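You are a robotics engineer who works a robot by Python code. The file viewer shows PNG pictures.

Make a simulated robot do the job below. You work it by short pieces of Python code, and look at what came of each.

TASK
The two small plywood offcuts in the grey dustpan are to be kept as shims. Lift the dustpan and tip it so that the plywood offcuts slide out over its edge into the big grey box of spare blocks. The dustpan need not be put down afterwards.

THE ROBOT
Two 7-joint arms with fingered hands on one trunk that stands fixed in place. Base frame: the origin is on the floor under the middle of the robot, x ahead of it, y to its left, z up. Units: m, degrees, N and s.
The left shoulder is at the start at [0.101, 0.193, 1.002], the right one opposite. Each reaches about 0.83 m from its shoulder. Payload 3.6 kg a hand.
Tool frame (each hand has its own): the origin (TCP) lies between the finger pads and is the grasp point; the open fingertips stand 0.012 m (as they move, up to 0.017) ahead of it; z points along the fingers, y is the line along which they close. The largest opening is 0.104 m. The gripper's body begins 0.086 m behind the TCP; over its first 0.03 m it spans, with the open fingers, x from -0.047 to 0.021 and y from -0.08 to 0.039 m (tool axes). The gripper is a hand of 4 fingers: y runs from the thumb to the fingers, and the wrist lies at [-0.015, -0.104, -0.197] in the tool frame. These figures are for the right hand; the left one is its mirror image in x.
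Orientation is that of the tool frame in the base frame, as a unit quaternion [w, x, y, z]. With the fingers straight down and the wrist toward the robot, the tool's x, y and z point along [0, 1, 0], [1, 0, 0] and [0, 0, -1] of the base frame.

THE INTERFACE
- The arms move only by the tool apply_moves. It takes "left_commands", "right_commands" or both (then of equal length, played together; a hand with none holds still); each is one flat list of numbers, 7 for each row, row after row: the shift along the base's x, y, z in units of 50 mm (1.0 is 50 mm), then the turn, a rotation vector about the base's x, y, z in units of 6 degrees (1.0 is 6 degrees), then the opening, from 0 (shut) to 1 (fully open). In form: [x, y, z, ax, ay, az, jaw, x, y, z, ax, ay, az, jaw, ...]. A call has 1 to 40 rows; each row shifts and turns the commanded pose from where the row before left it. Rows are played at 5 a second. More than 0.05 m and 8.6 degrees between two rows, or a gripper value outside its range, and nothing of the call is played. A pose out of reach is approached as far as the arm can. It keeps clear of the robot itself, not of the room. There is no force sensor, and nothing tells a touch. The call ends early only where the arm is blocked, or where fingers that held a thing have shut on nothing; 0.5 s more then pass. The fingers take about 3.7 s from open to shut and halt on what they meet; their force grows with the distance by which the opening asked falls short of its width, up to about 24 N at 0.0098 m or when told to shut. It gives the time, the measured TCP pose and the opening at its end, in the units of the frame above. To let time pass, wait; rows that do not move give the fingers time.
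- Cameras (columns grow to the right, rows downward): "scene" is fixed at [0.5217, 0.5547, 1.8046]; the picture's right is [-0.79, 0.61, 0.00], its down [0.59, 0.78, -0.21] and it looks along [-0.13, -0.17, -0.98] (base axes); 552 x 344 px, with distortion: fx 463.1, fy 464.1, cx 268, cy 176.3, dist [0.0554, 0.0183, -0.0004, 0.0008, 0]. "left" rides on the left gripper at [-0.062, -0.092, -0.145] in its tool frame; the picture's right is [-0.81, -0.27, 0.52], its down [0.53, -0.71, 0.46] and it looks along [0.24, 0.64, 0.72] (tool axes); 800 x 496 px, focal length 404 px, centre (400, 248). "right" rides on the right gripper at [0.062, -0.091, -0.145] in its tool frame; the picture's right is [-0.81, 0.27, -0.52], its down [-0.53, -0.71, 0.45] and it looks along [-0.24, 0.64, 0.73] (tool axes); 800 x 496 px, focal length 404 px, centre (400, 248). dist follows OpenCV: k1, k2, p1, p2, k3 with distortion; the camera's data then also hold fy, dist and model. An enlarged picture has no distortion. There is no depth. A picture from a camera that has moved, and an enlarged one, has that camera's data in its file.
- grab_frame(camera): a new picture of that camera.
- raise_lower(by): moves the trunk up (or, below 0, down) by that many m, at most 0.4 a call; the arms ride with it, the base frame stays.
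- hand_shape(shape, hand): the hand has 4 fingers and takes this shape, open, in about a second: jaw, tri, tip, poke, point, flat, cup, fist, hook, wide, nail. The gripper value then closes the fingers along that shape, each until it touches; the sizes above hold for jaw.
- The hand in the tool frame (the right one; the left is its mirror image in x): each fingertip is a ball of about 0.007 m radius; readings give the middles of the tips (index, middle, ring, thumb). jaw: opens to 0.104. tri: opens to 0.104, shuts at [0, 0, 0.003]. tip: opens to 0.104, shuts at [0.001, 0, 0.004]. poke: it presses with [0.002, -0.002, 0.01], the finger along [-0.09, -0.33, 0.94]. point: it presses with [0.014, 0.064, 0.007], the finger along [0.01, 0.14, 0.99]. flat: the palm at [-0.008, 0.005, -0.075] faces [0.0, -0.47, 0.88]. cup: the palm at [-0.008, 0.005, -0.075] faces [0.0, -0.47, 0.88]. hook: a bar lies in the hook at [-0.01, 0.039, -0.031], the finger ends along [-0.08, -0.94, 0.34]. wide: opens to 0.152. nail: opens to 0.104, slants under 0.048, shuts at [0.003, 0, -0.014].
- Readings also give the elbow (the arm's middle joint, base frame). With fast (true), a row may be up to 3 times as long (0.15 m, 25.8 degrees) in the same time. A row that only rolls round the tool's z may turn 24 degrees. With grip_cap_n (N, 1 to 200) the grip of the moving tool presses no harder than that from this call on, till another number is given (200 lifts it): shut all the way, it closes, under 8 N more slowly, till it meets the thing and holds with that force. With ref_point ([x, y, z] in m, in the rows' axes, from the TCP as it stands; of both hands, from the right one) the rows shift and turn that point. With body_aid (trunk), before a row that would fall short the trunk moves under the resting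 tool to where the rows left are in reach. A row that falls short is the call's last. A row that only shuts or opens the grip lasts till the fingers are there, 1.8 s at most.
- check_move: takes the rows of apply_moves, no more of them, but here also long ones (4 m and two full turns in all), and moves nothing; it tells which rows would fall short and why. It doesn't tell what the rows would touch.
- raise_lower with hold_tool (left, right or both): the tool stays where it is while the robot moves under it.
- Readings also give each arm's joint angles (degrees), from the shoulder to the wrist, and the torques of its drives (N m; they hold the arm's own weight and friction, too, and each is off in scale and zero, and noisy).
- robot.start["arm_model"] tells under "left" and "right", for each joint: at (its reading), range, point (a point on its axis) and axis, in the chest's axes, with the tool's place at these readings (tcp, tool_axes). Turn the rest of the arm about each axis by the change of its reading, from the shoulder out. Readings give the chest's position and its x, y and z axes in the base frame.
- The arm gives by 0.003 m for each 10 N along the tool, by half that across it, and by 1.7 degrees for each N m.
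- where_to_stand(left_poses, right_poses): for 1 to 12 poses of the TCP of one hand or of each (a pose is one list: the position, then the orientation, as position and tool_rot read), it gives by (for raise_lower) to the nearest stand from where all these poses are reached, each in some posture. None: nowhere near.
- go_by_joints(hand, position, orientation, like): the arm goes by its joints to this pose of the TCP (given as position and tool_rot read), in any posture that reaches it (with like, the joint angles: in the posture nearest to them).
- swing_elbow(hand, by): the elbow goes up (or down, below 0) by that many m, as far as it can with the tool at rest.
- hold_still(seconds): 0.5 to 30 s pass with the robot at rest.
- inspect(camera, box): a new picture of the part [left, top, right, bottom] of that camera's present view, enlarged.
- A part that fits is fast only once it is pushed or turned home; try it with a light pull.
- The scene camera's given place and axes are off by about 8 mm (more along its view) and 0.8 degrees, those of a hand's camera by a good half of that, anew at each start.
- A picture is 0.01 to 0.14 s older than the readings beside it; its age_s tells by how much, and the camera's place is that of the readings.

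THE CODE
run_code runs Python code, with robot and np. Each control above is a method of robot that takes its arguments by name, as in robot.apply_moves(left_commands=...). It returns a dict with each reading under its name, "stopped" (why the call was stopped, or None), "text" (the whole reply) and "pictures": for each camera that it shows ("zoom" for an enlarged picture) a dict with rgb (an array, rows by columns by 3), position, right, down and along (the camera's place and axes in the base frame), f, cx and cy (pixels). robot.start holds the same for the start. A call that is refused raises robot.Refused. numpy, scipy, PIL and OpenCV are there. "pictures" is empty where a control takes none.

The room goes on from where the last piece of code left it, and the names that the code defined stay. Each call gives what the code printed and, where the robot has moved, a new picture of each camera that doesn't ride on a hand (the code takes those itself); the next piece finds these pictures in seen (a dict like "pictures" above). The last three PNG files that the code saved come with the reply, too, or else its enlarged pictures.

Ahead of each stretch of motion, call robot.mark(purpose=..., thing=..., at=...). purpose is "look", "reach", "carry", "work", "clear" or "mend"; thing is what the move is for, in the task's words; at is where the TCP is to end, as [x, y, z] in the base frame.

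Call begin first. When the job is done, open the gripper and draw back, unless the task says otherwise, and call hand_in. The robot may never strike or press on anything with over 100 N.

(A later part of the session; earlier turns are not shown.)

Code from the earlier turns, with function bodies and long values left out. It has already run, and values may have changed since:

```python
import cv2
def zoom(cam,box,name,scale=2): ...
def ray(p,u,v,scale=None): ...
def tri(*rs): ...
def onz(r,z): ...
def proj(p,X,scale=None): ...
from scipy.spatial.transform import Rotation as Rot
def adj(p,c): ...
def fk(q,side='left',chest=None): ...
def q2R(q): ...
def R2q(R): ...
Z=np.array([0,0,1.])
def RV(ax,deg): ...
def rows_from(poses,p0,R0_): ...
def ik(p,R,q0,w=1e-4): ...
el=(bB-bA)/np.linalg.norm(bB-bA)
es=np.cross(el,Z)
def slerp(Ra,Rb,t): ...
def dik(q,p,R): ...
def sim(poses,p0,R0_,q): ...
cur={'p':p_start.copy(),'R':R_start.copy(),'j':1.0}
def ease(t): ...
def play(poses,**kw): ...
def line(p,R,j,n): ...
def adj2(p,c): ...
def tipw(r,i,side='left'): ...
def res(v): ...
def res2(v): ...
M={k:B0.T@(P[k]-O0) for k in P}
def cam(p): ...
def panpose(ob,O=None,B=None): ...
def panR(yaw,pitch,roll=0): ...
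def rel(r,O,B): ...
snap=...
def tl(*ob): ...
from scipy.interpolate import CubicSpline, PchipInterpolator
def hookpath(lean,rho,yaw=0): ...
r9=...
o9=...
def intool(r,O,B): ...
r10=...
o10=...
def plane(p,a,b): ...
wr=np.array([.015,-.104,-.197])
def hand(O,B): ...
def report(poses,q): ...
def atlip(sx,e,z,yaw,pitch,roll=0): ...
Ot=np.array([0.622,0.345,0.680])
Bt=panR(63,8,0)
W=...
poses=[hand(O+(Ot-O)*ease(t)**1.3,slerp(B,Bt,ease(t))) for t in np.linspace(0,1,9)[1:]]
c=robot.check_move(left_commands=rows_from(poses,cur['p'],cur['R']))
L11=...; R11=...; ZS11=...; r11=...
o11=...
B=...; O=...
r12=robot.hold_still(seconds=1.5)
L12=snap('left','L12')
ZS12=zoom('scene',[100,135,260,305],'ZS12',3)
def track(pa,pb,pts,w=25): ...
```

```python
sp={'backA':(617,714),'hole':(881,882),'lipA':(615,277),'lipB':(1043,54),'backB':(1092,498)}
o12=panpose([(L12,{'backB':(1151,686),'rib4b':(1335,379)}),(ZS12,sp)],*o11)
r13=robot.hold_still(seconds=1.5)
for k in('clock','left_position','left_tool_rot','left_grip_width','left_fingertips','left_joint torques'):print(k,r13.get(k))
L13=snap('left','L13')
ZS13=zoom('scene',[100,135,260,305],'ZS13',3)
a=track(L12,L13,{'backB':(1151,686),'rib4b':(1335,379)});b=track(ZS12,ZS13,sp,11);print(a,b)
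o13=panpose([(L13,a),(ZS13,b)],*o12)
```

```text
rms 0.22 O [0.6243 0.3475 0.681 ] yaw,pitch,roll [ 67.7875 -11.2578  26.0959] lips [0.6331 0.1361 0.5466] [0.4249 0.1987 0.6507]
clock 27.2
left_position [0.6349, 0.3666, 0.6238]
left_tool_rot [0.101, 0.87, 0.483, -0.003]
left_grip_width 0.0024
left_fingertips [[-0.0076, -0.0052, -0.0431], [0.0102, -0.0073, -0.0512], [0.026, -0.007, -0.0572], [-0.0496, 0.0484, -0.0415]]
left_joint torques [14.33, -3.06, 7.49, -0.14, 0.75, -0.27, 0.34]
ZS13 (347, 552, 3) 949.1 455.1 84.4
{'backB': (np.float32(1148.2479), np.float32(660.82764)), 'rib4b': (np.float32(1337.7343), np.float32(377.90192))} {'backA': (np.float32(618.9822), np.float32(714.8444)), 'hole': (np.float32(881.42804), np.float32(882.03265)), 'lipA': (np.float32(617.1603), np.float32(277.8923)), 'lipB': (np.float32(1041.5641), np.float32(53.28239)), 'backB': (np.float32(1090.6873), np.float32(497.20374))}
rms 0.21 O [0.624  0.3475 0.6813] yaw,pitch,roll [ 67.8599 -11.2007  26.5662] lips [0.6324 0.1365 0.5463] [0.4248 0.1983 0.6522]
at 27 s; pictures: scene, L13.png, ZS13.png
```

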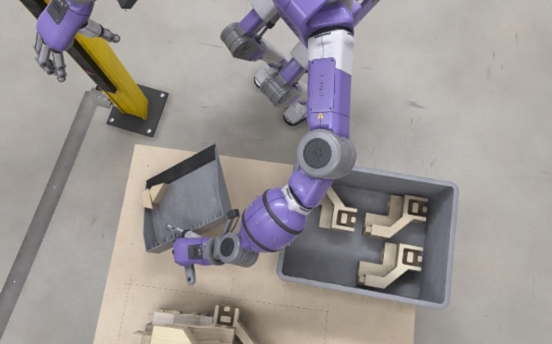

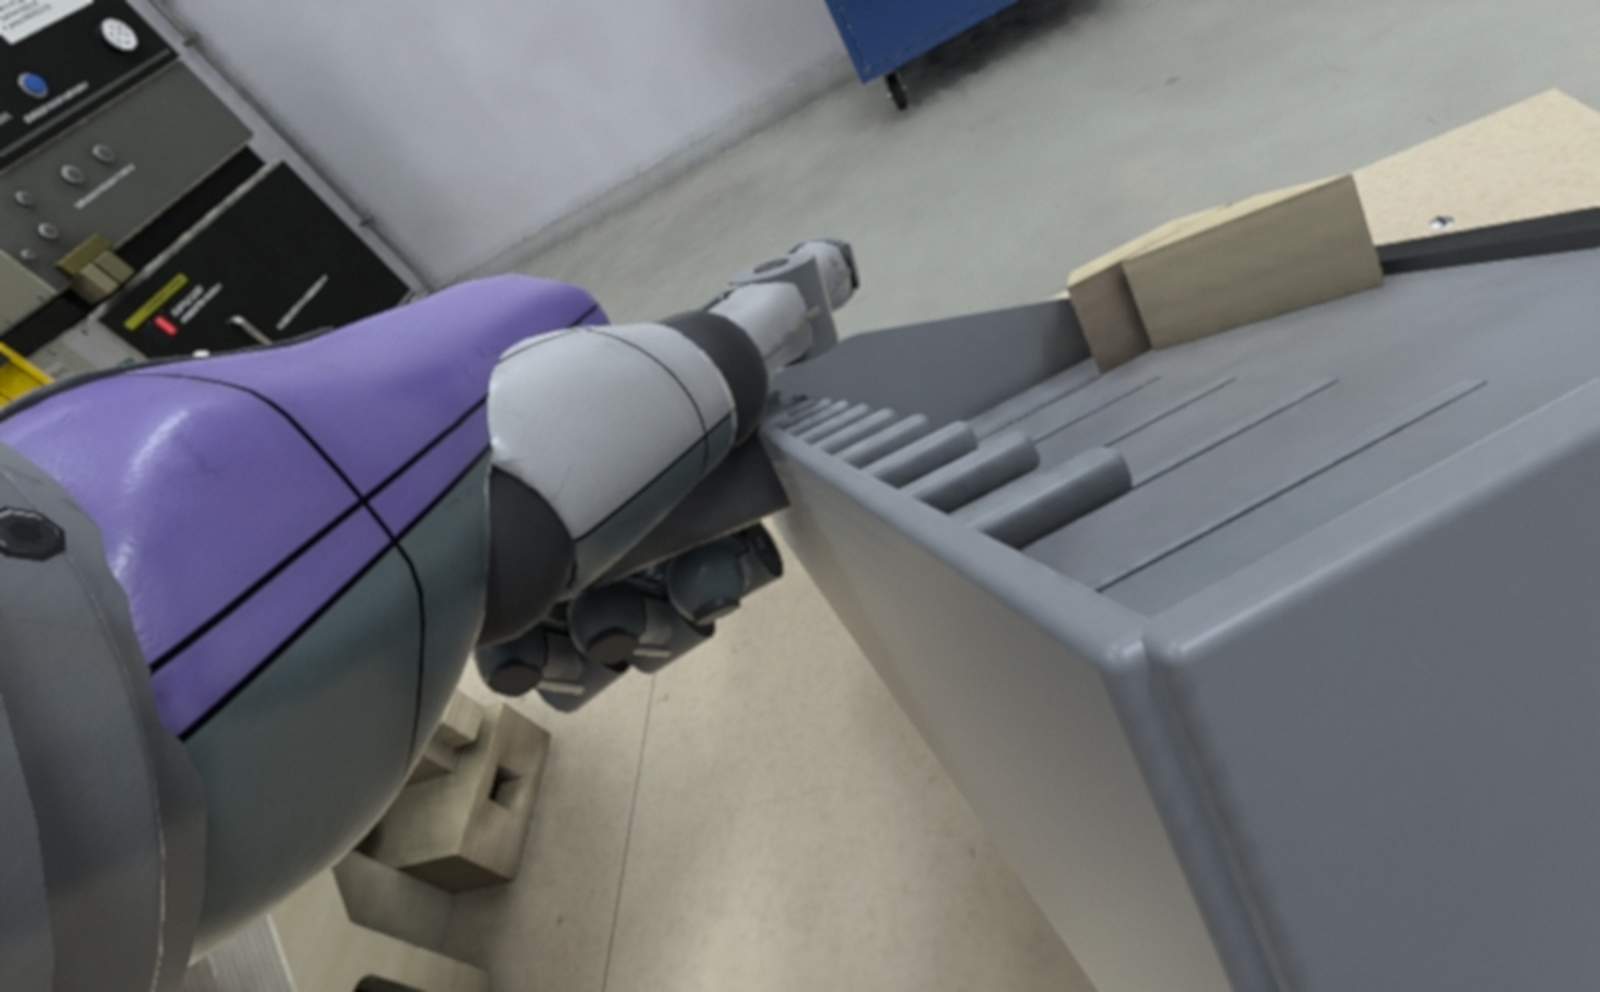

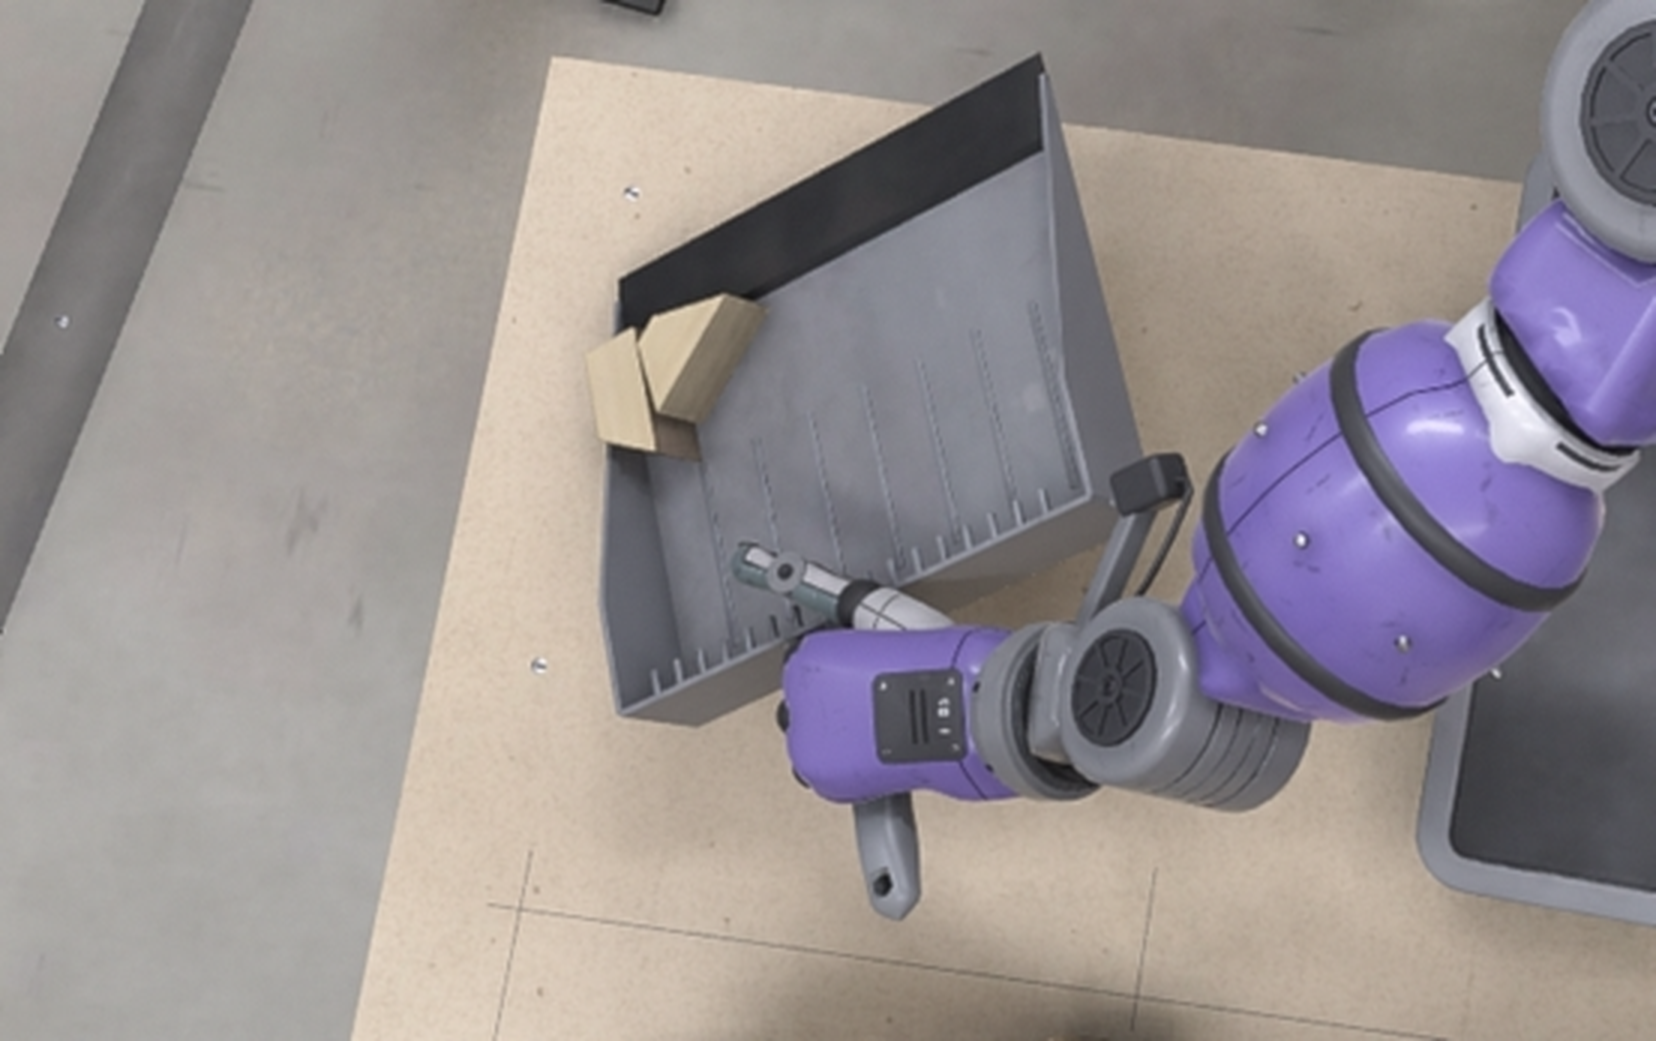

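```python
O,B=o13
tp,tR=B.T@(np.array(r13['left_position'])-O),B.T@q2R(r13['left_tool_rot'])
print('wrist in pan',tp+tR@wr)
PP=[]
for x in np.linspace(-.215,0,23):
    for y in np.linspace(-.122,.122,25):PP.append([x,y,-.047])
    for y in(-.122,.122):PP.append([x,y,min(0,(x+.045)*.26)])
for y in np.linspace(-.122,.122,13):PP.append([0,y,0])
PP=np.array(PP)
def boxclear(X):
    S,E,H=X@es,X@el,X[:,2];out=[]
    for s0,s1,e0,e1 in((.453,.477,.063,.474),(.742,.764,.063,.474),(.453,.764,.063,.087),(.453,.764,.449,.474)):
        out.append(np.sqrt(np.maximum(0,np.maximum(s0-S,S-s1))**2+np.maximum(0,np.maximum(e0-E,E-e1))**2+np.maximum(0,H-.712)**2).min())
    return min(out)
def armclear(X,q):
    pts=fk(q)[2];w=pts[5];d=pts[4]-w;d/=np.linalg.norm(d)
    return min(np.linalg.norm(X-(w+d*l),axis=1).min()-r for l,r in((0,.05),(.08,.062),(.11,.066),(.14,.06),(.2,.045),(.29,.055)))
def atA(sx,e,z,yaw,pitch,roll):
    B=panR(yaw,pitch,roll);return es*sx+el*e+Z*z-B@M['lipA'],B
def stateA(O,B):
    A=O+B@M['lipA'];y,p,r=Rot.from_matrix(B).as_euler('ZYX',degrees=True);return np.array([A@es,A@el,A[2],y,-p,r])
def rep2(states,q,every=1):
    q=np.array(q,float)
    for i,st in enumerate(states):
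        O,B=atA(*st);p,R,_=hand(O,B);q,e=ik(p,R,q);w=p+R@wr;X=O+PP@B.T;b=O+B@M['lipB']
        if i%every==0 or i==len(states)-1:print(np.round(st,2),q.round(),round(e,3),'d %.3f box %.3f arm %.3f'%(np.linalg.norm(w-[.1,.192,1.002]),boxclear(X),armclear(X,q)),'B',np.round([b@es,b@el,b[2]],2))
st0=stateA(O,B)
WP=np.array([st0,(.54,-.22,.68,66,10,20),(.51,-.02,.745,66,11,18),(.51,.13,.745,72,18,18),(.55,.16,.73,75,32,18),(.61,.16,.68,72,48,16),(.64,.16,.65,65,60,12)])
f=PchipInterpolator(np.arange(len(WP)),WP);sts=f(np.arange(0,len(WP)-.99,1/3))
rep2(sts,r13['left_joint angles'])
print(robot.check_move(left_commands=rows_from([hand(*atA(*x)) for x in sts[1:]],cur['p'],cur['R']))['text'])
```

```text
wrist in pan [0.0997 0.1564 0.0319]
[ 0.56 -0.33  0.55 67.86 11.2  26.57] [-66. 124.  68.  57. 162. -33. -75.] 0.0 d 0.556 box 0.116 arm 0.060 B [ 0.45 -0.14  0.65]
[ 0.55 -0.3   0.6  66.96 10.55 23.78] [-61. 116.  68.  65. 159. -35. -75.] 0.0 d 0.539 box 0.086 arm 0.060 B [ 0.45 -0.11  0.7 ]
[ 0.55 -0.26  0.64 66.28 10.14 21.5 ] [-56. 108.  69.  70. 157. -40. -74.] 0.0 d 0.525 box 0.071 arm 0.060 B [ 0.44 -0.07  0.73]
[ 0.54 -0.22  0.68 66.   10.   20.  ] [-52. 100.  70.  74. 153. -45. -74.] 0.0 d 0.514 box 0.077 arm 0.060 B [ 0.44 -0.02  0.76]
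[ 0.53 -0.16  0.71 66.   10.13 19.03] [-49.  90.  72.  77. 149. -52. -73.] 0.0 d 0.505 box 0.076 arm 0.060 B [0.43 0.04 0.79]
[ 0.52 -0.09  0.73 66.   10.48 18.29] [-47.  81.  77.  76. 147. -63. -75.] 0.0 d 0.508 box 0.071 arm 0.048 B [0.41 0.12 0.81]
[ 0.51 -0.02  0.74 66.   11.   18.  ] [-47.  77.  79.  70. 147. -73. -80.] 0.0 d 0.526 box 0.058 arm 0.036 B [0.41 0.19 0.82]
[ 0.51  0.04  0.74 67.26 12.38 18.  ] [-46.  74.  80.  61. 146. -81. -85.] 0.0 d 0.546 box 0.038 arm 0.026 B [0.4  0.24 0.82]
[ 0.51  0.1   0.74 69.85 14.93 18.  ] [-47.  71.  84.  55. 144. -87. -89.] 0.0 d 0.560 box 0.033 arm 0.020 B [0.39 0.29 0.82]
[ 0.51  0.13  0.74 72.   18.   18.  ] [-48.  68.  88.  53. 142. -88. -91.] 0.0 d 0.563 box 0.044 arm 0.019 B [0.38 0.32 0.82]
[ 0.52  0.15  0.74 73.37 21.91 18.  ] [-49.  65.  91.  56. 139. -87. -92.] 0.0 d 0.557 box 0.044 arm 0.021 B [0.38 0.33 0.81]
[ 0.53  0.16  0.74 74.52 26.85 18.  ] [-50.  63.  94.  59. 137. -84. -93.] 0.0 d 0.550 box 0.045 arm 0.026 B [0.38 0.33 0.8 ]
[ 0.55  0.16  0.73 75.   32.   18.  ] [-50.  60.  96.  65. 135. -79. -93.] 0.0 d 0.538 box 0.043 arm 0.031 B [0.39 0.33 0.79]
[ 0.57  0.16  0.72 74.53 37.34 17.68] [-49.  59.  96.  69. 133. -75. -94.] 0.0 d 0.527 box 0.035 arm 0.038 B [0.41 0.33 0.77]
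[ 0.59  0.16  0.7  73.4  42.93 16.91] [-46.  59.  94.  73. 132. -70. -98.] 0.0 d 0.518 box 0.021 arm 0.045 B [0.43 0.33 0.75]
[ 0.61  0.16  0.68 72.   48.   16.  ] [ -44.   58.   92.   75.  131.  -67. -102.] 0.0 d 0.511 box 0.005 arm 0.052 B [0.45 0.34 0.72]
[ 0.62  0.16  0.67 70.23 52.4  14.94] [ -42.   58.   90.   77.  131.  -65. -107.] 0.0 d 0.505 box 0.000 arm 0.056 B [0.47 0.34 0.71]
[ 0.63  0.16  0.66 67.84 56.42 13.58] [ -39.   58.   87.   77.  131.  -64. -113.] 0.0 d 0.505 box 0.012 arm 0.060 B [0.49 0.35 0.69]
[ 0.64  0.16  0.65 65.   60.   12.  ] [ -36.   58.   85.   76.  133.  -66. -119.] 0.0 d 0.508 box 0.032 arm 0.060 B [0.51 0.36 0.68]
every row is in reach
left fingertips at the last pose, as now bent (base frame): [[0.289, 0.667, 0.877], [0.291, 0.674, 0.894], [0.296, 0.68, 0.909], [0.302, 0.604, 0.853]]
at 27 s; pictures: scene
```

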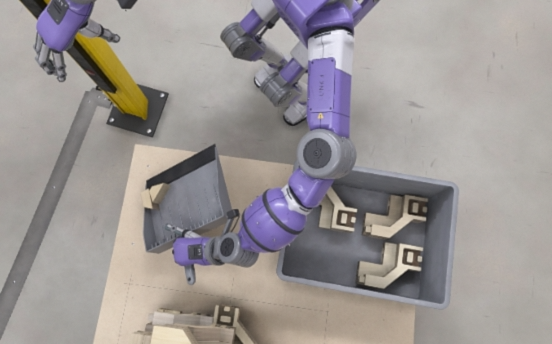

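```python
WP=np.array([st0,(.55,-.22,.68,67,11,22),(.53,-.02,.745,70,14,19)])
f=PchipInterpolator([0,.46,1],WP);sts=f(ease(np.linspace(0,1,17)))
rep2(sts,r13['left_joint angles'],2)
poses=[hand(*atA(*x)) for x in sts[1:]]
c=robot.check_move(left_commands=rows_from(poses,cur['p'],cur['R']));print(c['text'])
if 'every row is in reach' in c['text']:
    robot.mark(purpose='carry',thing='dustpan',at=[float(x) for x in hand(*atA(.54,.15,.745,75,23,19))[0]])
    r14=play(poses)
    L14=snap('left','L14')
    ZS14=zoom('scene',[200,90,430,300],'ZS14',3)
    O,B=atA(*sts[-1]);print({k:proj(cam(ZS14),O+B@M[k]).round() for k in sp})
```

```text
[ 0.56 -0.33  0.55 67.86 11.2  26.57] [-66. 124.  68.  57. 162. -33. -75.] 0.0 d 0.556 box 0.116 arm 0.060 B [ 0.45 -0.14  0.65]
[ 0.56 -0.32  0.56 67.65 11.15 26.06] [-64. 122.  68.  60. 161. -33. -75.] 0.0 d 0.550 box 0.107 arm 0.060 B [ 0.45 -0.13  0.67]
[ 0.56 -0.3   0.6  67.27 11.06 24.78] [-58. 115.  66.  66. 157. -35. -72.] 0.0 d 0.536 box 0.087 arm 0.060 B [ 0.45 -0.11  0.7 ]
[ 0.55 -0.26  0.65 67.04 11.01 23.18] [-51. 107.  65.  72. 152. -39. -70.] 0.0 d 0.521 box 0.081 arm 0.060 B [ 0.45 -0.06  0.74]
[ 0.55 -0.21  0.69 67.02 11.02 21.72] [-46.  98.  66.  75. 148. -46. -69.] 0.0 d 0.511 box 0.087 arm 0.060 B [ 0.44 -0.01  0.77]
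[ 0.54 -0.15  0.72 67.6  11.64 20.51] [-42.  89.  70.  77. 143. -54. -68.] 0.0 d 0.506 box 0.084 arm 0.059 B [0.43 0.05 0.8 ]
[ 0.54 -0.09  0.74 68.64 12.7  19.63] [-40.  80.  74.  77. 139. -62. -69.] 0.0 d 0.506 box 0.076 arm 0.048 B [0.42 0.11 0.81]
[ 0.53 -0.04  0.74 69.6  13.63 19.15] [-40.  75.  78.  75. 138. -68. -72.] 0.0 d 0.511 box 0.066 arm 0.040 B [0.41 0.16 0.82]
[ 0.53 -0.02  0.74 70.   14.   19.  ] [-39.  74.  79.  74. 137. -71. -73.] 0.0 d 0.514 box 0.060 arm 0.037 B [0.41 0.17 0.82]
every row is in reach
left fingertips at the last pose, as now bent (base frame): [[0.374, 0.579, 0.863], [0.379, 0.596, 0.869], [0.386, 0.611, 0.874], [0.395, 0.516, 0.878]]
stopped None
clock 30.6
left_position [0.3925, 0.5749, 0.8232]
left_tool_rot [0.133, 0.865, 0.481, 0.055]
left_grip_width 0.0024
left_fingertips [[-0.0074, -0.0061, -0.0432], [0.0102, -0.0073, -0.0512], [0.026, -0.007, -0.0572], [-0.0497, 0.0485, -0.0417]]
left_joint angles [-36.0, 72.8, 77.1, 74.8, 135.3, -71.2, -71.5]
left_joint torques [2.57, 6.24, 8.84, 1.57, 1.09, -0.11, 0.37]
left_elbow [0.0406, 0.5004, 0.9809]
chest position [0.0857, 0.0001, 1.0146]
right_elbow [0.3904, -0.2292, 1.1175]
err [ 0.0005 -0.0011  0.0014] [-0.0123  0.318   0.2735]
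ZS14 (347, 552, 3) 768.9 198.8 142.5
{'backA': array([627., 823.]), 'hole': array([981., 974.]), 'lipA': array([531., 419.]), 'lipB': array([997., 197.]), 'backB': array([1169.,  592.])}
at 31 s; pictures: scene, L14.png, ZS14.png
```

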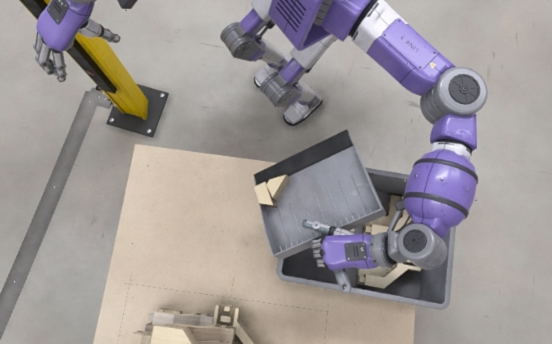

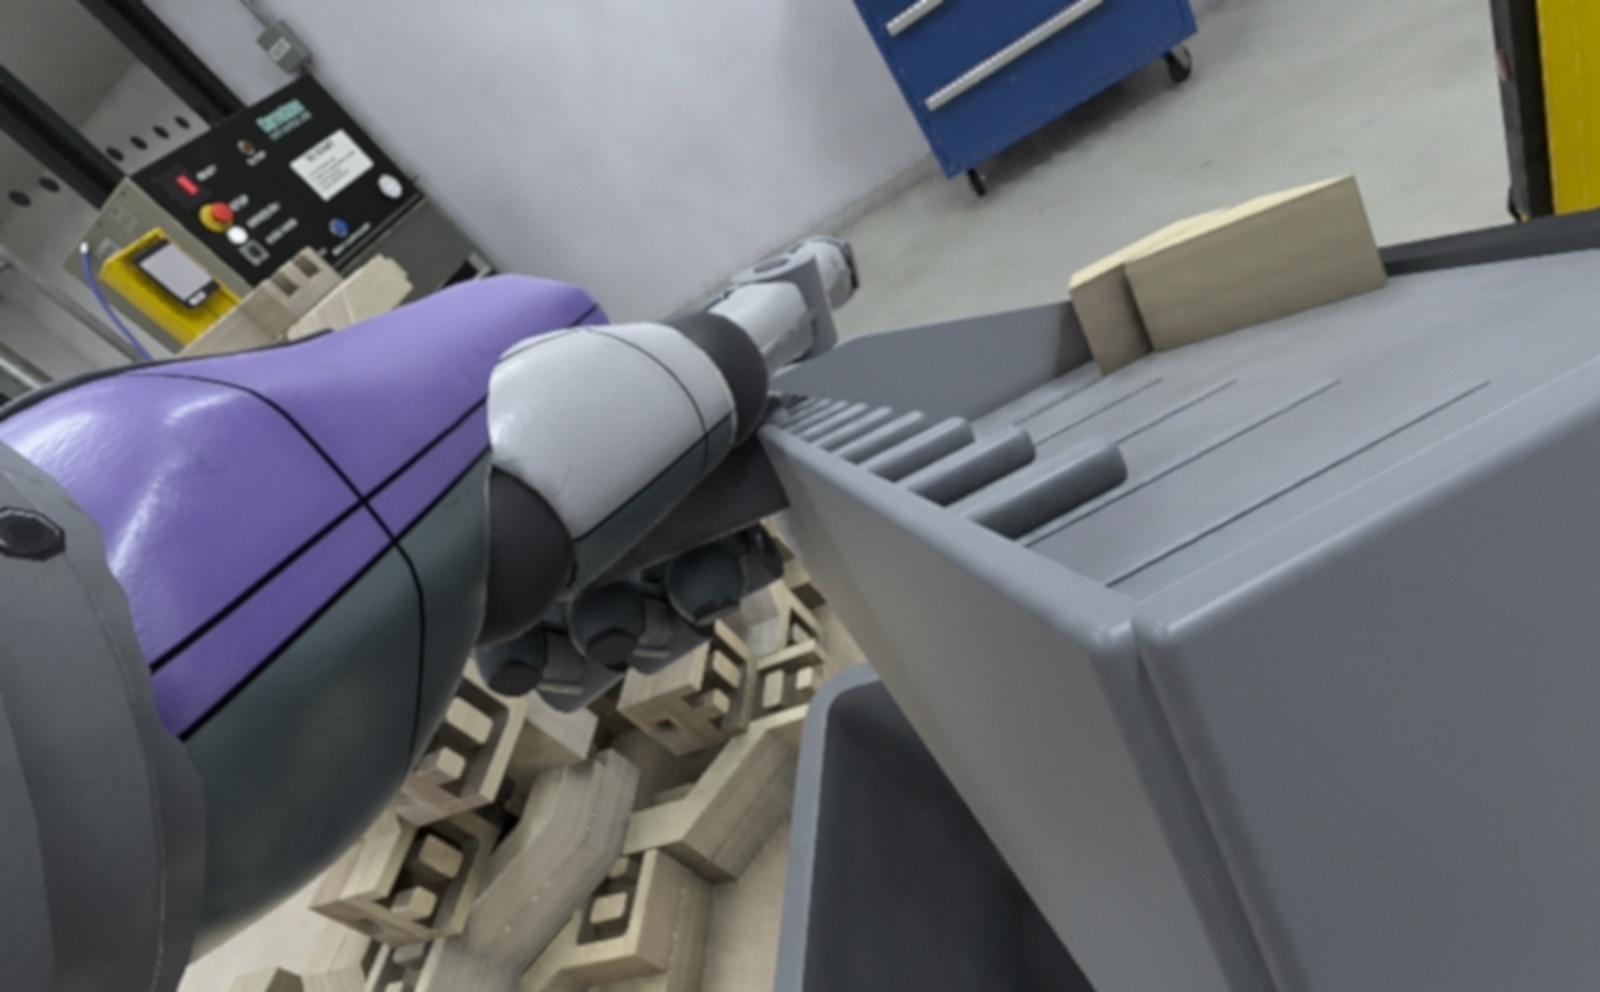

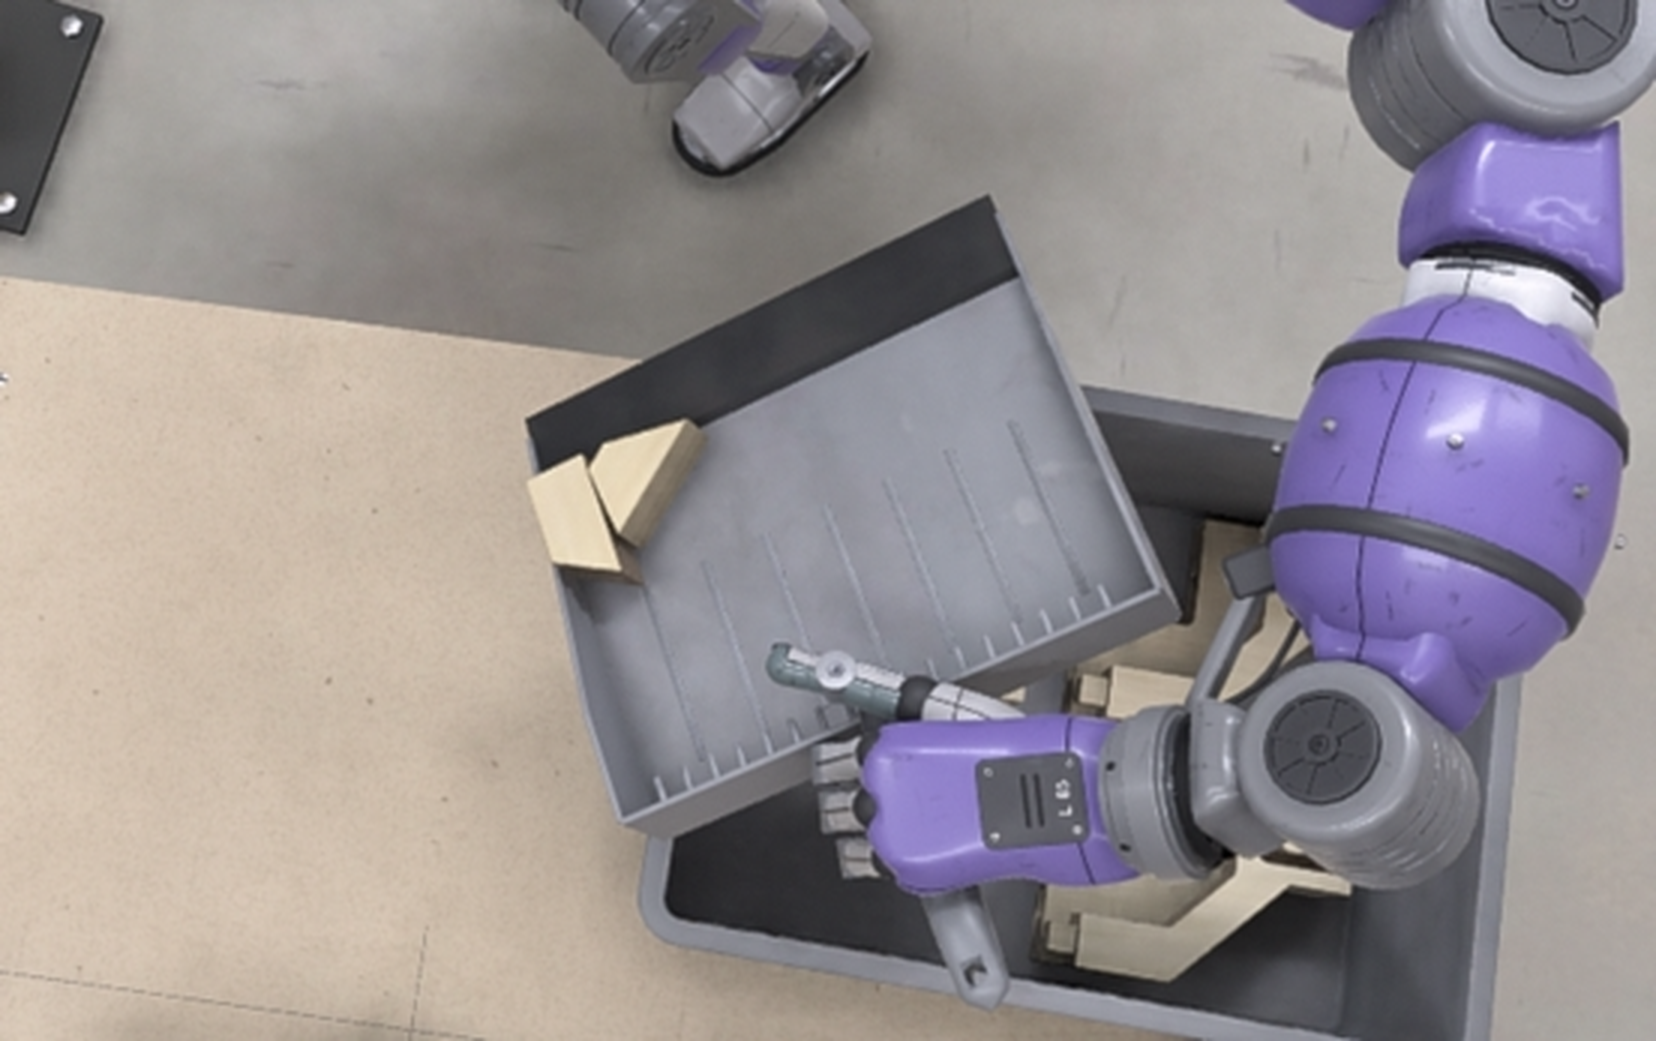

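```python
o14=panpose([(L14,{'backB':(1135,640),'rib4b':(1339,380)}),(ZS14,{'backA':(622,824),'hole':(973,971),'lipA':(525,419),'lipB':(990,195),'backB':(1163,591)})],O,B)
O,B=o14
tp,tR=B.T@(cur['p']-O),B.T@cur['R']
st1=stateA(O,B)
WP=np.array([st1,(.535,.09,.748,73,18,19),(.555,.155,.748,75,25,19),(.605,.165,.735,75,35,19),(.655,.16,.70,72,46,17),(.68,.155,.665,69,55,15),(.685,.15,.645,66,65,13),(.685,.15,.64,63,75,11)])
f=PchipInterpolator(np.arange(len(WP)),WP);sts=f(np.arange(0,len(WP)-.99,1/3))
rep2(sts,r14['left_joint angles'])
print(robot.check_move(left_commands=rows_from([hand(*atA(*x)) for x in sts[1:]],cur['p'],cur['R']))['text'])
```

```text
rms 0.32 O [0.3747 0.5546 0.8743] yaw,pitch,roll [ 70.1118 -13.4696  19.7762] lips [0.4023 0.3432 0.7425] [0.1825 0.4024 0.8219]
[ 0.53 -0.02  0.74 70.11 13.47 19.78] [-36.  73.  77.  74. 136. -71. -72.] 0.0 d 0.514 box 0.060 arm 0.039 B [0.41 0.17 0.82]
[ 0.53  0.02  0.75 71.18 14.72 19.4 ] [-36.  71.  80.  69. 135. -77. -76.] 0.0 d 0.527 box 0.046 arm 0.032 B [0.4  0.21 0.82]
[ 0.53  0.06  0.75 72.15 16.25 19.11] [-36.  70.  83.  64. 134. -82. -79.] 0.0 d 0.541 box 0.034 arm 0.026 B [0.4  0.25 0.82]
[ 0.54  0.09  0.75 73.   18.   19.  ] [-36.  70.  86.  59. 132. -86. -83.] 0.0 d 0.552 box 0.035 arm 0.022 B [0.4  0.27 0.82]
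[ 0.54  0.12  0.75 73.87 20.02 19.  ] [-37.  70.  89.  54. 130. -89. -86.] 0.0 d 0.562 box 0.046 arm 0.018 B [0.4  0.3  0.82]
[ 0.55  0.14  0.75 74.66 22.37 19.  ] [-38.  70.  93.  49. 128. -91. -89.] 0.0 d 0.570 box 0.062 arm 0.017 B [0.4  0.32 0.82]
[ 0.56  0.16  0.75 75.   25.   19.  ] [-39.  70.  96.  48. 126. -92. -90.] 0.0 d 0.572 box 0.065 arm 0.017 B [0.41 0.33 0.82]
[ 0.57  0.16  0.75 75.   28.04 19.  ] [-39.  71.  98.  49. 124. -90. -91.] 0.0 d 0.571 box 0.068 arm 0.019 B [0.42 0.33 0.82]
[ 0.59  0.16  0.74 75.   31.47 19.  ] [-39.  71.  99.  49. 123. -88. -92.] 0.0 d 0.569 box 0.069 arm 0.022 B [0.43 0.33 0.81]
[ 0.6   0.16  0.74 75.   35.   19.  ] [-39.  71. 100.  52. 122. -86. -93.] 0.0 d 0.565 box 0.069 arm 0.026 B [0.45 0.33 0.8 ]
[ 0.62  0.16  0.73 74.44 38.67 18.63] [-38.  71.  98.  54. 122. -82. -95.] 0.0 d 0.561 box 0.063 arm 0.031 B [0.46 0.33 0.79]
[ 0.64  0.16  0.71 73.22 42.46 17.81] [-37.  71.  96.  56. 122. -79. -98.] 0.0 d 0.558 box 0.053 arm 0.037 B [0.48 0.33 0.77]
[ 0.66  0.16  0.7  72.   46.   17.  ] [ -35.   71.   93.   58.  123.  -76. -102.] 0.0 d 0.554 box 0.042 arm 0.043 B [0.5  0.34 0.75]
[ 0.67  0.16  0.69 71.   49.1  16.33] [ -34.   70.   90.   60.  124.  -73. -105.] 0.0 d 0.549 box 0.039 arm 0.048 B [0.51 0.34 0.73]
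[ 0.67  0.16  0.68 70.   52.   15.67] [ -33.   69.   88.   62.  125.  -71. -108.] 0.0 d 0.544 box 0.033 arm 0.053 B [0.52 0.34 0.72]
[ 0.68  0.16  0.66 69.   55.   15.  ] [ -31.   67.   86.   65.  126.  -68. -110.] 0.0 d 0.536 box 0.026 arm 0.057 B [0.53 0.34 0.7 ]
[ 0.68  0.15  0.66 68.   58.26 14.33] [ -30.   65.   84.   70.  125.  -66. -113.] 0.0 d 0.525 box 0.023 arm 0.061 B [0.54 0.34 0.69]
[ 0.68  0.15  0.65 67.   61.63 13.67] [ -29.   62.   83.   75.  125.  -63. -115.] 0.0 d 0.512 box 0.023 arm 0.063 B [0.54 0.34 0.68]
[ 0.68  0.15  0.64 66.   65.   13.  ] [ -28.   59.   83.   79.  125.  -62. -117.] 0.0 d 0.500 box 0.024 arm 0.063 B [0.55 0.35 0.67]
[ 0.68  0.15  0.64 65.   68.33 12.33] [ -28.   57.   83.   83.  124.  -61. -120.] 0.0 d 0.488 box 0.028 arm 0.063 B [0.55 0.35 0.66]
[ 0.68  0.15  0.64 64.   71.67 11.67] [ -27.   54.   83.   87.  124.  -60. -122.] 0.0 d 0.477 box 0.032 arm 0.063 B [0.56 0.35 0.66]
[ 0.68  0.15  0.64 63.   75.   11.  ] [ -26.   51.   83.   90.  123.  -59. -125.] 0.0 d 0.466 box 0.036 arm 0.063 B [0.56 0.36 0.65]
every row is in reach
left fingertips at the last pose, as now bent (base frame): [[0.302, 0.64, 0.881], [0.303, 0.642, 0.899], [0.306, 0.644, 0.916], [0.315, 0.583, 0.844]]
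at 31 s; pictures: scene
```

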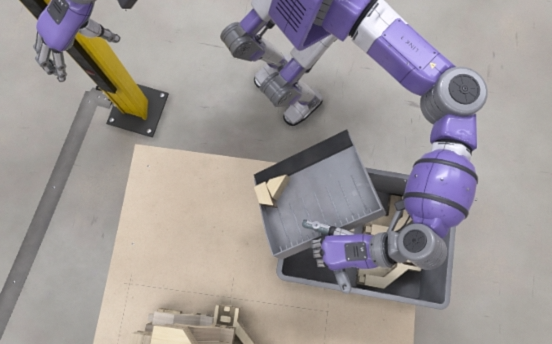

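```python
WP=np.array([st1,(.528,.09,.748,73,18,19),(.545,.152,.748,75,26,19),(.595,.165,.735,75,35,19),(.645,.16,.705,72,45,17),(.668,.155,.675,69,54,15),(.675,.15,.65,66,64,13),(.677,.15,.64,63,74,11)])
fW=PchipInterpolator([0,1.3,2.3,3.3,4.3,5.3,6.3,7.3],WP)
ts=4.95*ease(np.linspace(0,1,23));sts=fW(ts)
rep2(sts,r14['left_joint angles'],2)
poses=[hand(*atA(*x)) for x in sts[1:]]
c=robot.check_move(left_commands=rows_from(poses,cur['p'],cur['R']));print(c['text'])
if 'every row is in reach' in c['text']:
    robot.mark(purpose='work',thing='dustpan: tip the plywood offcuts into the big grey box',at=[float(x) for x in poses[-1][0]])
    r15=play(poses)
    L15=snap('left','L15')
    ZS15=zoom('scene',[265,130,495,340],'ZS15',3)
    O,B=atA(*sts[-1]);print({k:proj(cam(ZS15),O+B@M[k]).round() for k in sp})
```

```text
[ 0.53 -0.02  0.74 70.11 13.47 19.78] [-36.  73.  77.  74. 136. -71. -72.] 0.0 d 0.514 box 0.060 arm 0.039 B [0.41 0.17 0.82]
[ 0.53 -0.01  0.74 70.38 13.61 19.67] [-36.  73.  77.  73. 136. -73. -73.] 0.0 d 0.518 box 0.056 arm 0.037 B [0.41 0.18 0.82]
[ 0.53  0.02  0.75 71.11 14.34 19.4 ] [-36.  71.  79.  69. 135. -77. -76.] 0.0 d 0.527 box 0.046 arm 0.032 B [0.4  0.21 0.82]
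[ 0.53  0.06  0.75 72.15 16.13 19.09] [-36.  69.  83.  64. 134. -82. -79.] 0.0 d 0.539 box 0.034 arm 0.026 B [0.4  0.25 0.82]
[ 0.53  0.1   0.75 73.44 19.11 19.  ] [-37.  67.  88.  59. 131. -87. -83.] 0.0 d 0.550 box 0.038 arm 0.020 B [0.39 0.29 0.82]
[ 0.54  0.15  0.75 74.91 24.59 19.  ] [-39.  67.  95.  55. 127. -90. -87.] 0.0 d 0.558 box 0.059 arm 0.018 B [0.39 0.32 0.82]
[ 0.57  0.16  0.74 75.   30.48 19.  ] [-39.  67.  99.  55. 124. -88. -90.] 0.0 d 0.559 box 0.064 arm 0.021 B [0.41 0.33 0.81]
[ 0.6   0.16  0.73 74.85 36.58 18.9 ] [-39.  68.  99.  56. 122. -84. -92.] 0.0 d 0.556 box 0.064 arm 0.028 B [0.44 0.33 0.79]
[ 0.63  0.16  0.71 72.91 42.51 17.6 ] [-37.  70.  96.  57. 123. -79. -98.] 0.0 d 0.555 box 0.051 arm 0.037 B [0.48 0.34 0.77]
[ 0.65  0.16  0.7  71.34 47.01 16.56] [ -35.   69.   93.   60.  124.  -76. -102.] 0.0 d 0.549 box 0.038 arm 0.044 B [0.5  0.34 0.75]
[ 0.66  0.16  0.69 70.4  49.8  15.93] [ -34.   68.   91.   62.  124.  -73. -105.] 0.0 d 0.544 box 0.036 arm 0.048 B [0.51 0.34 0.73]
[ 0.66  0.16  0.69 70.05 50.82 15.7 ] [ -33.   68.   90.   63.  124.  -72. -106.] 0.0 d 0.542 box 0.036 arm 0.049 B [0.51 0.34 0.73]
every row is in reach
left fingertips at the last pose, as now bent (base frame): [[0.308, 0.7, 0.905], [0.311, 0.709, 0.921], [0.316, 0.718, 0.935], [0.327, 0.636, 0.887]]
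stopped None
clock 35.4
left_position [0.3366, 0.7157, 0.8758]
left_tool_rot [-0.057, 0.859, 0.403, 0.31]
left_grip_width 0.0023
left_fingertips [[-0.0074, -0.0061, -0.0432], [0.0102, -0.0073, -0.0512], [0.026, -0.007, -0.0572], [-0.0497, 0.0485, -0.0417]]
left_joint angles [-31.5, 67.3, 89.2, 64.1, 123.2, -72.6, -104.8]
left_joint torques [0.2, 7.79, 8.39, 2.47, 0.94, 0.18, 0.22]
left_elbow [0.0092, 0.4945, 0.9709]
chest position [0.0856, 0.0, 1.0147]
right_elbow [0.3918, -0.2312, 1.1164]
err [-0.001  -0.0011  0.001 ] [-0.0894 -0.1414  0.2175]
ZS15 (347, 552, 3) 770.2 92.6 76.7
{'backA': array([627., 797.]), 'hole': array([1019.,  807.]), 'lipA': array([526., 571.]), 'lipB': array([961., 318.]), 'backB': array([1169.,  486.])}
at 35 s; pictures: scene, L15.png, ZS15.png
```

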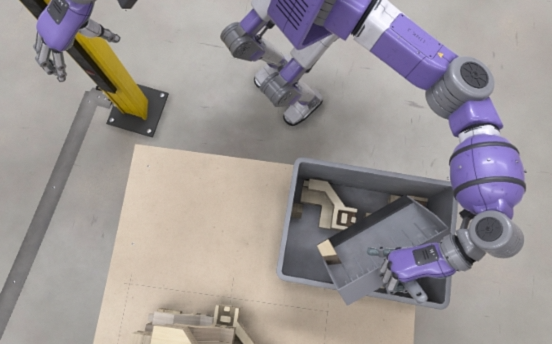

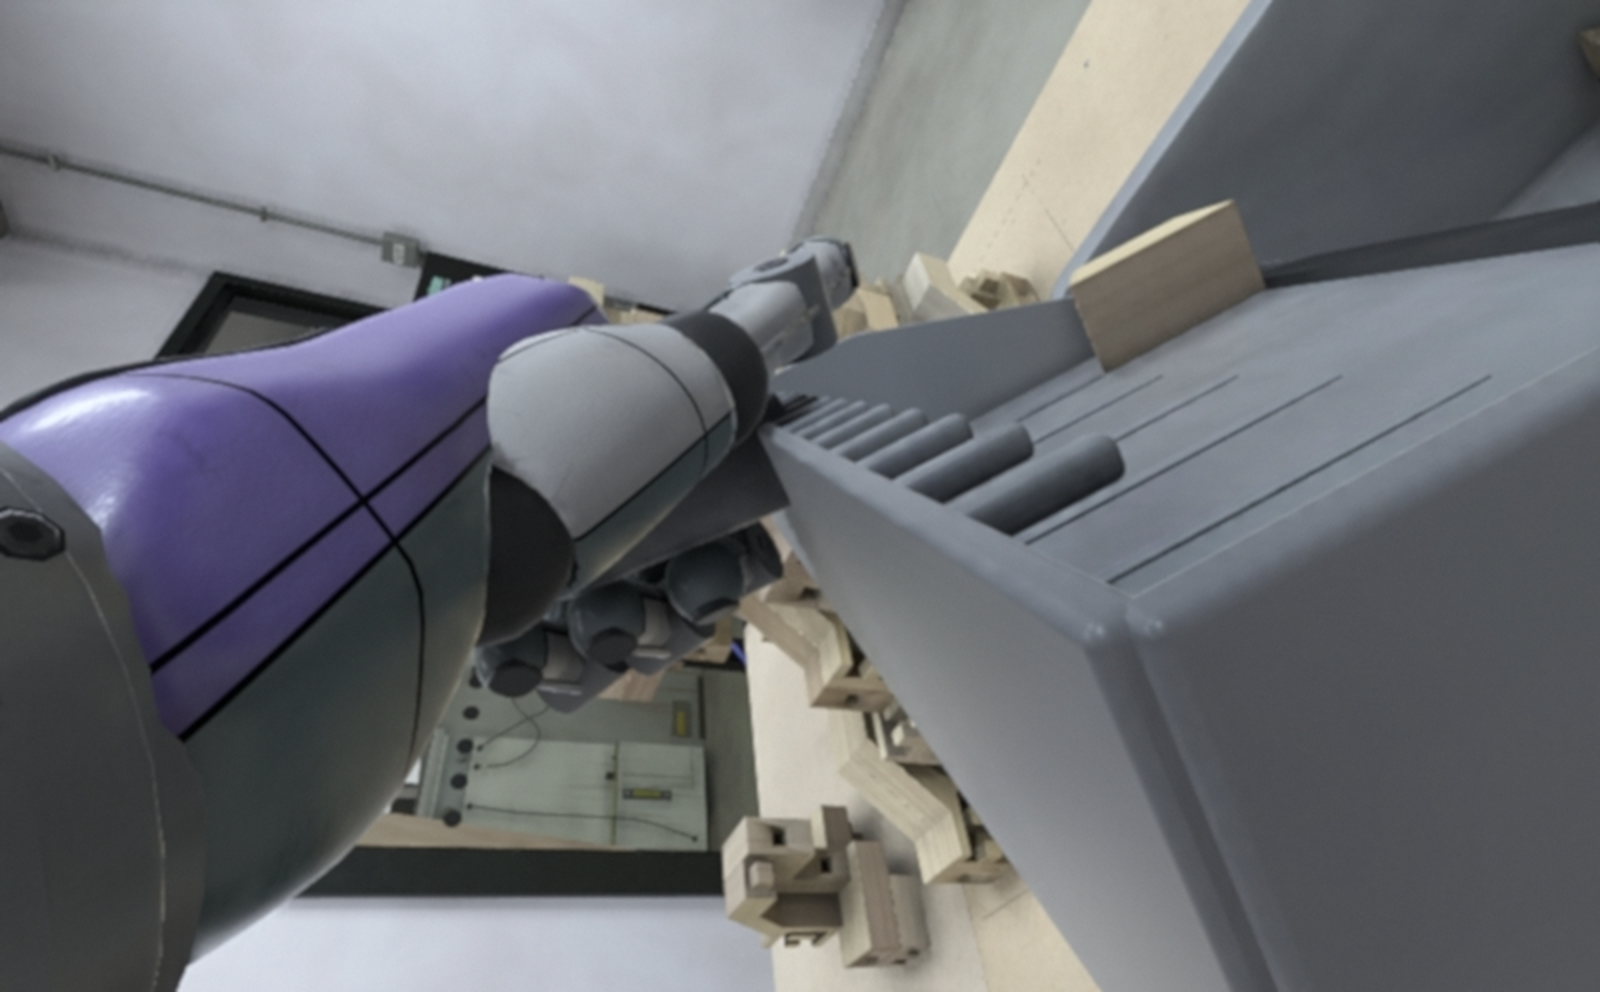

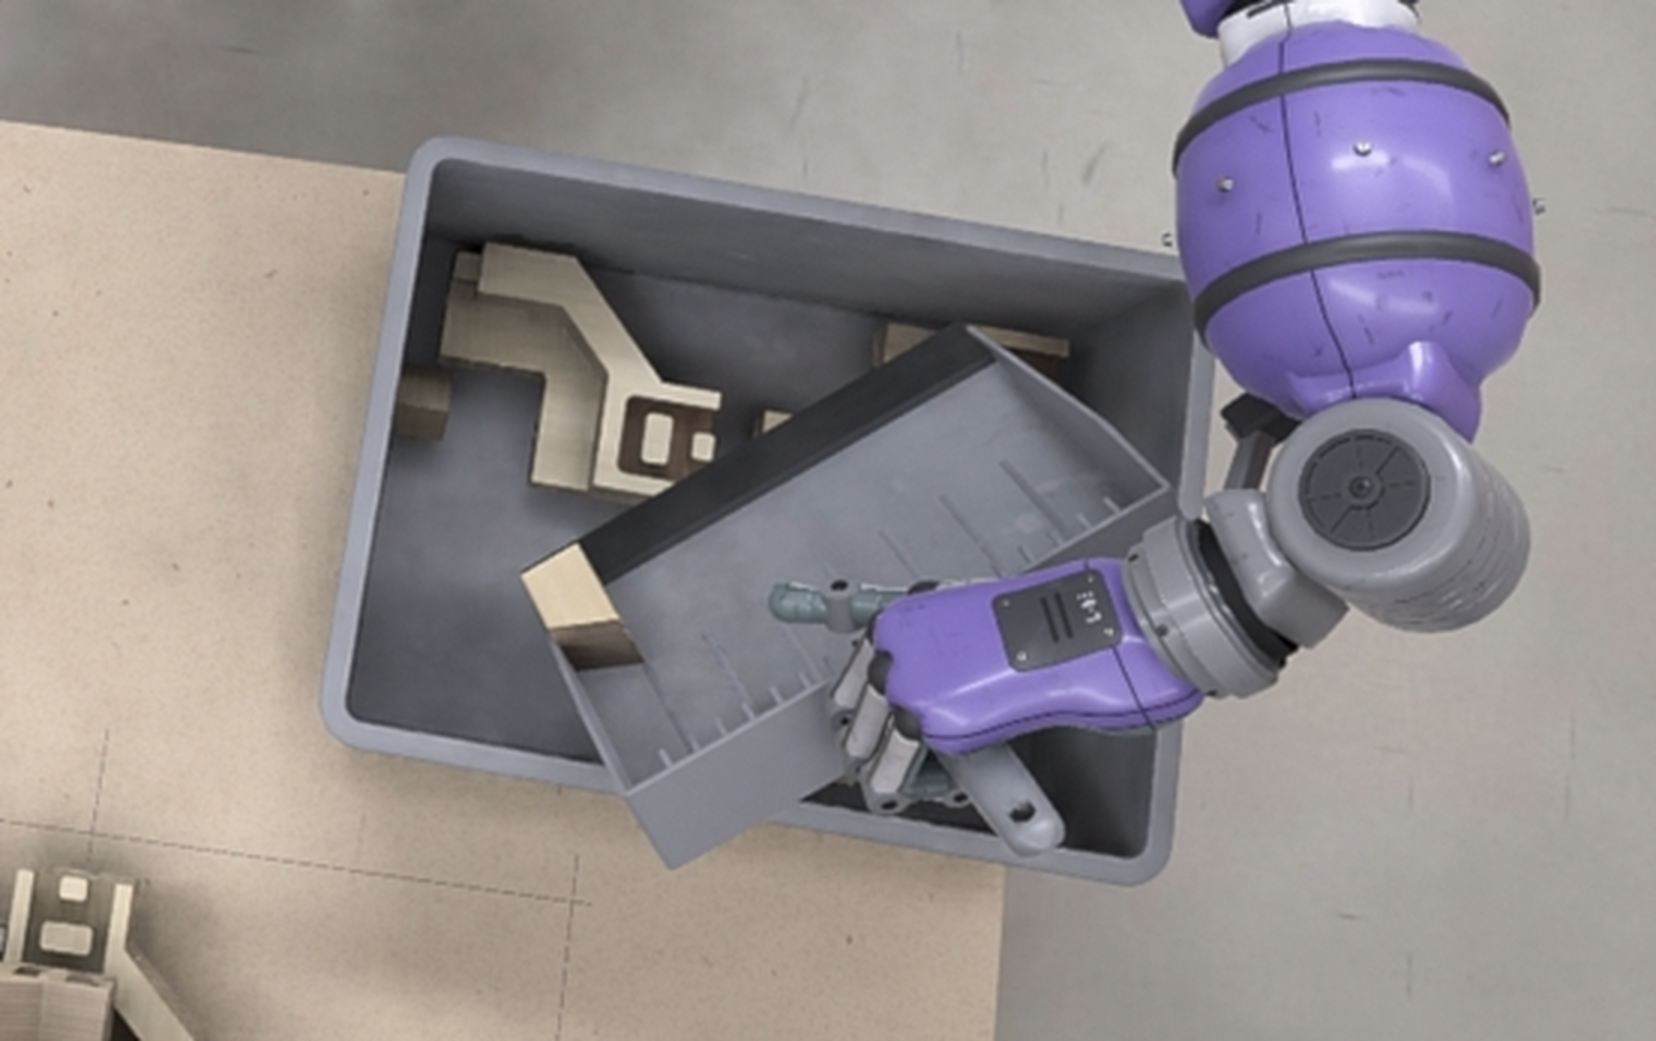

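```python
ts=4.95+(6.8-4.95)*ease(np.linspace(0,1,9));sts=fW(ts)
rep2(sts,r15['left_joint angles'],2)
poses=[hand(*atA(*x)) for x in sts[1:]]
c=robot.check_move(left_commands=rows_from(poses,cur['p'],cur['R']));print(c['text'])
if 'every row is in reach' in c['text']:
    robot.mark(purpose='work',thing='dustpan: tip the plywood offcuts into the big grey box',at=[float(x) for x in poses[-1][0]])
    r16=play(poses)
    L16=snap('left','L16')
    ZS16=zoom('scene',[265,130,495,340],'ZS16',3)
```

```text
[ 0.66  0.16  0.69 70.05 50.82 15.7 ] [ -32.   68.   89.   63.  123.  -73. -105.] 0.0 d 0.542 box 0.036 arm 0.048 B [0.51 0.34 0.73]
[ 0.67  0.16  0.68 69.18 53.43 15.12] [ -31.   67.   88.   66.  123.  -71. -107.] 0.0 d 0.535 box 0.040 arm 0.052 B [0.52 0.34 0.71]
[ 0.67  0.15  0.66 67.28 59.7  13.85] [ -28.   62.   85.   75.  123.  -66. -112.] 0.0 d 0.513 box 0.034 arm 0.060 B [0.53 0.34 0.69]
[ 0.68  0.15  0.65 65.37 66.11 12.58] [ -26.   57.   84.   82.  122.  -63. -117.] 0.0 d 0.491 box 0.035 arm 0.063 B [0.54 0.35 0.67]
[ 0.68  0.15  0.64 64.5  69.   12.  ] [ -25.   55.   83.   85.  122.  -62. -119.] 0.0 d 0.481 box 0.037 arm 0.063 B [0.55 0.35 0.66]
every row is in reach
left fingertips at the last pose, as now bent (base frame): [[0.304, 0.652, 0.882], [0.306, 0.656, 0.9], [0.309, 0.66, 0.917], [0.318, 0.592, 0.849]]
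stopped None
clock 37.5
left_position [0.3392, 0.6709, 0.8618]
left_tool_rot [-0.121, 0.845, 0.294, 0.429]
left_grip_width 0.0023
left_fingertips [[-0.0074, -0.0061, -0.0432], [0.0102, -0.0073, -0.0512], [0.026, -0.007, -0.0572], [-0.0497, 0.0485, -0.0417]]
left_joint angles [-27.9, 54.4, 83.8, 85.8, 124.2, -61.0, -119.6]
left_joint torques [-1.19, 7.01, 8.55, 3.03, 0.74, 0.55, 0.12]
left_elbow [-0.0422, 0.4651, 0.9327]
chest position [0.0862, -0.0004, 1.0138]
right_elbow [0.3921, -0.2298, 1.1174]
err [-0.0011  0.      0.0002] [-0.347  -0.0174  0.2436]
ZS16 (347, 552, 3) 770.2 92.6 76.7
at 37 s; pictures: scene, L16.png, ZS16.png
```

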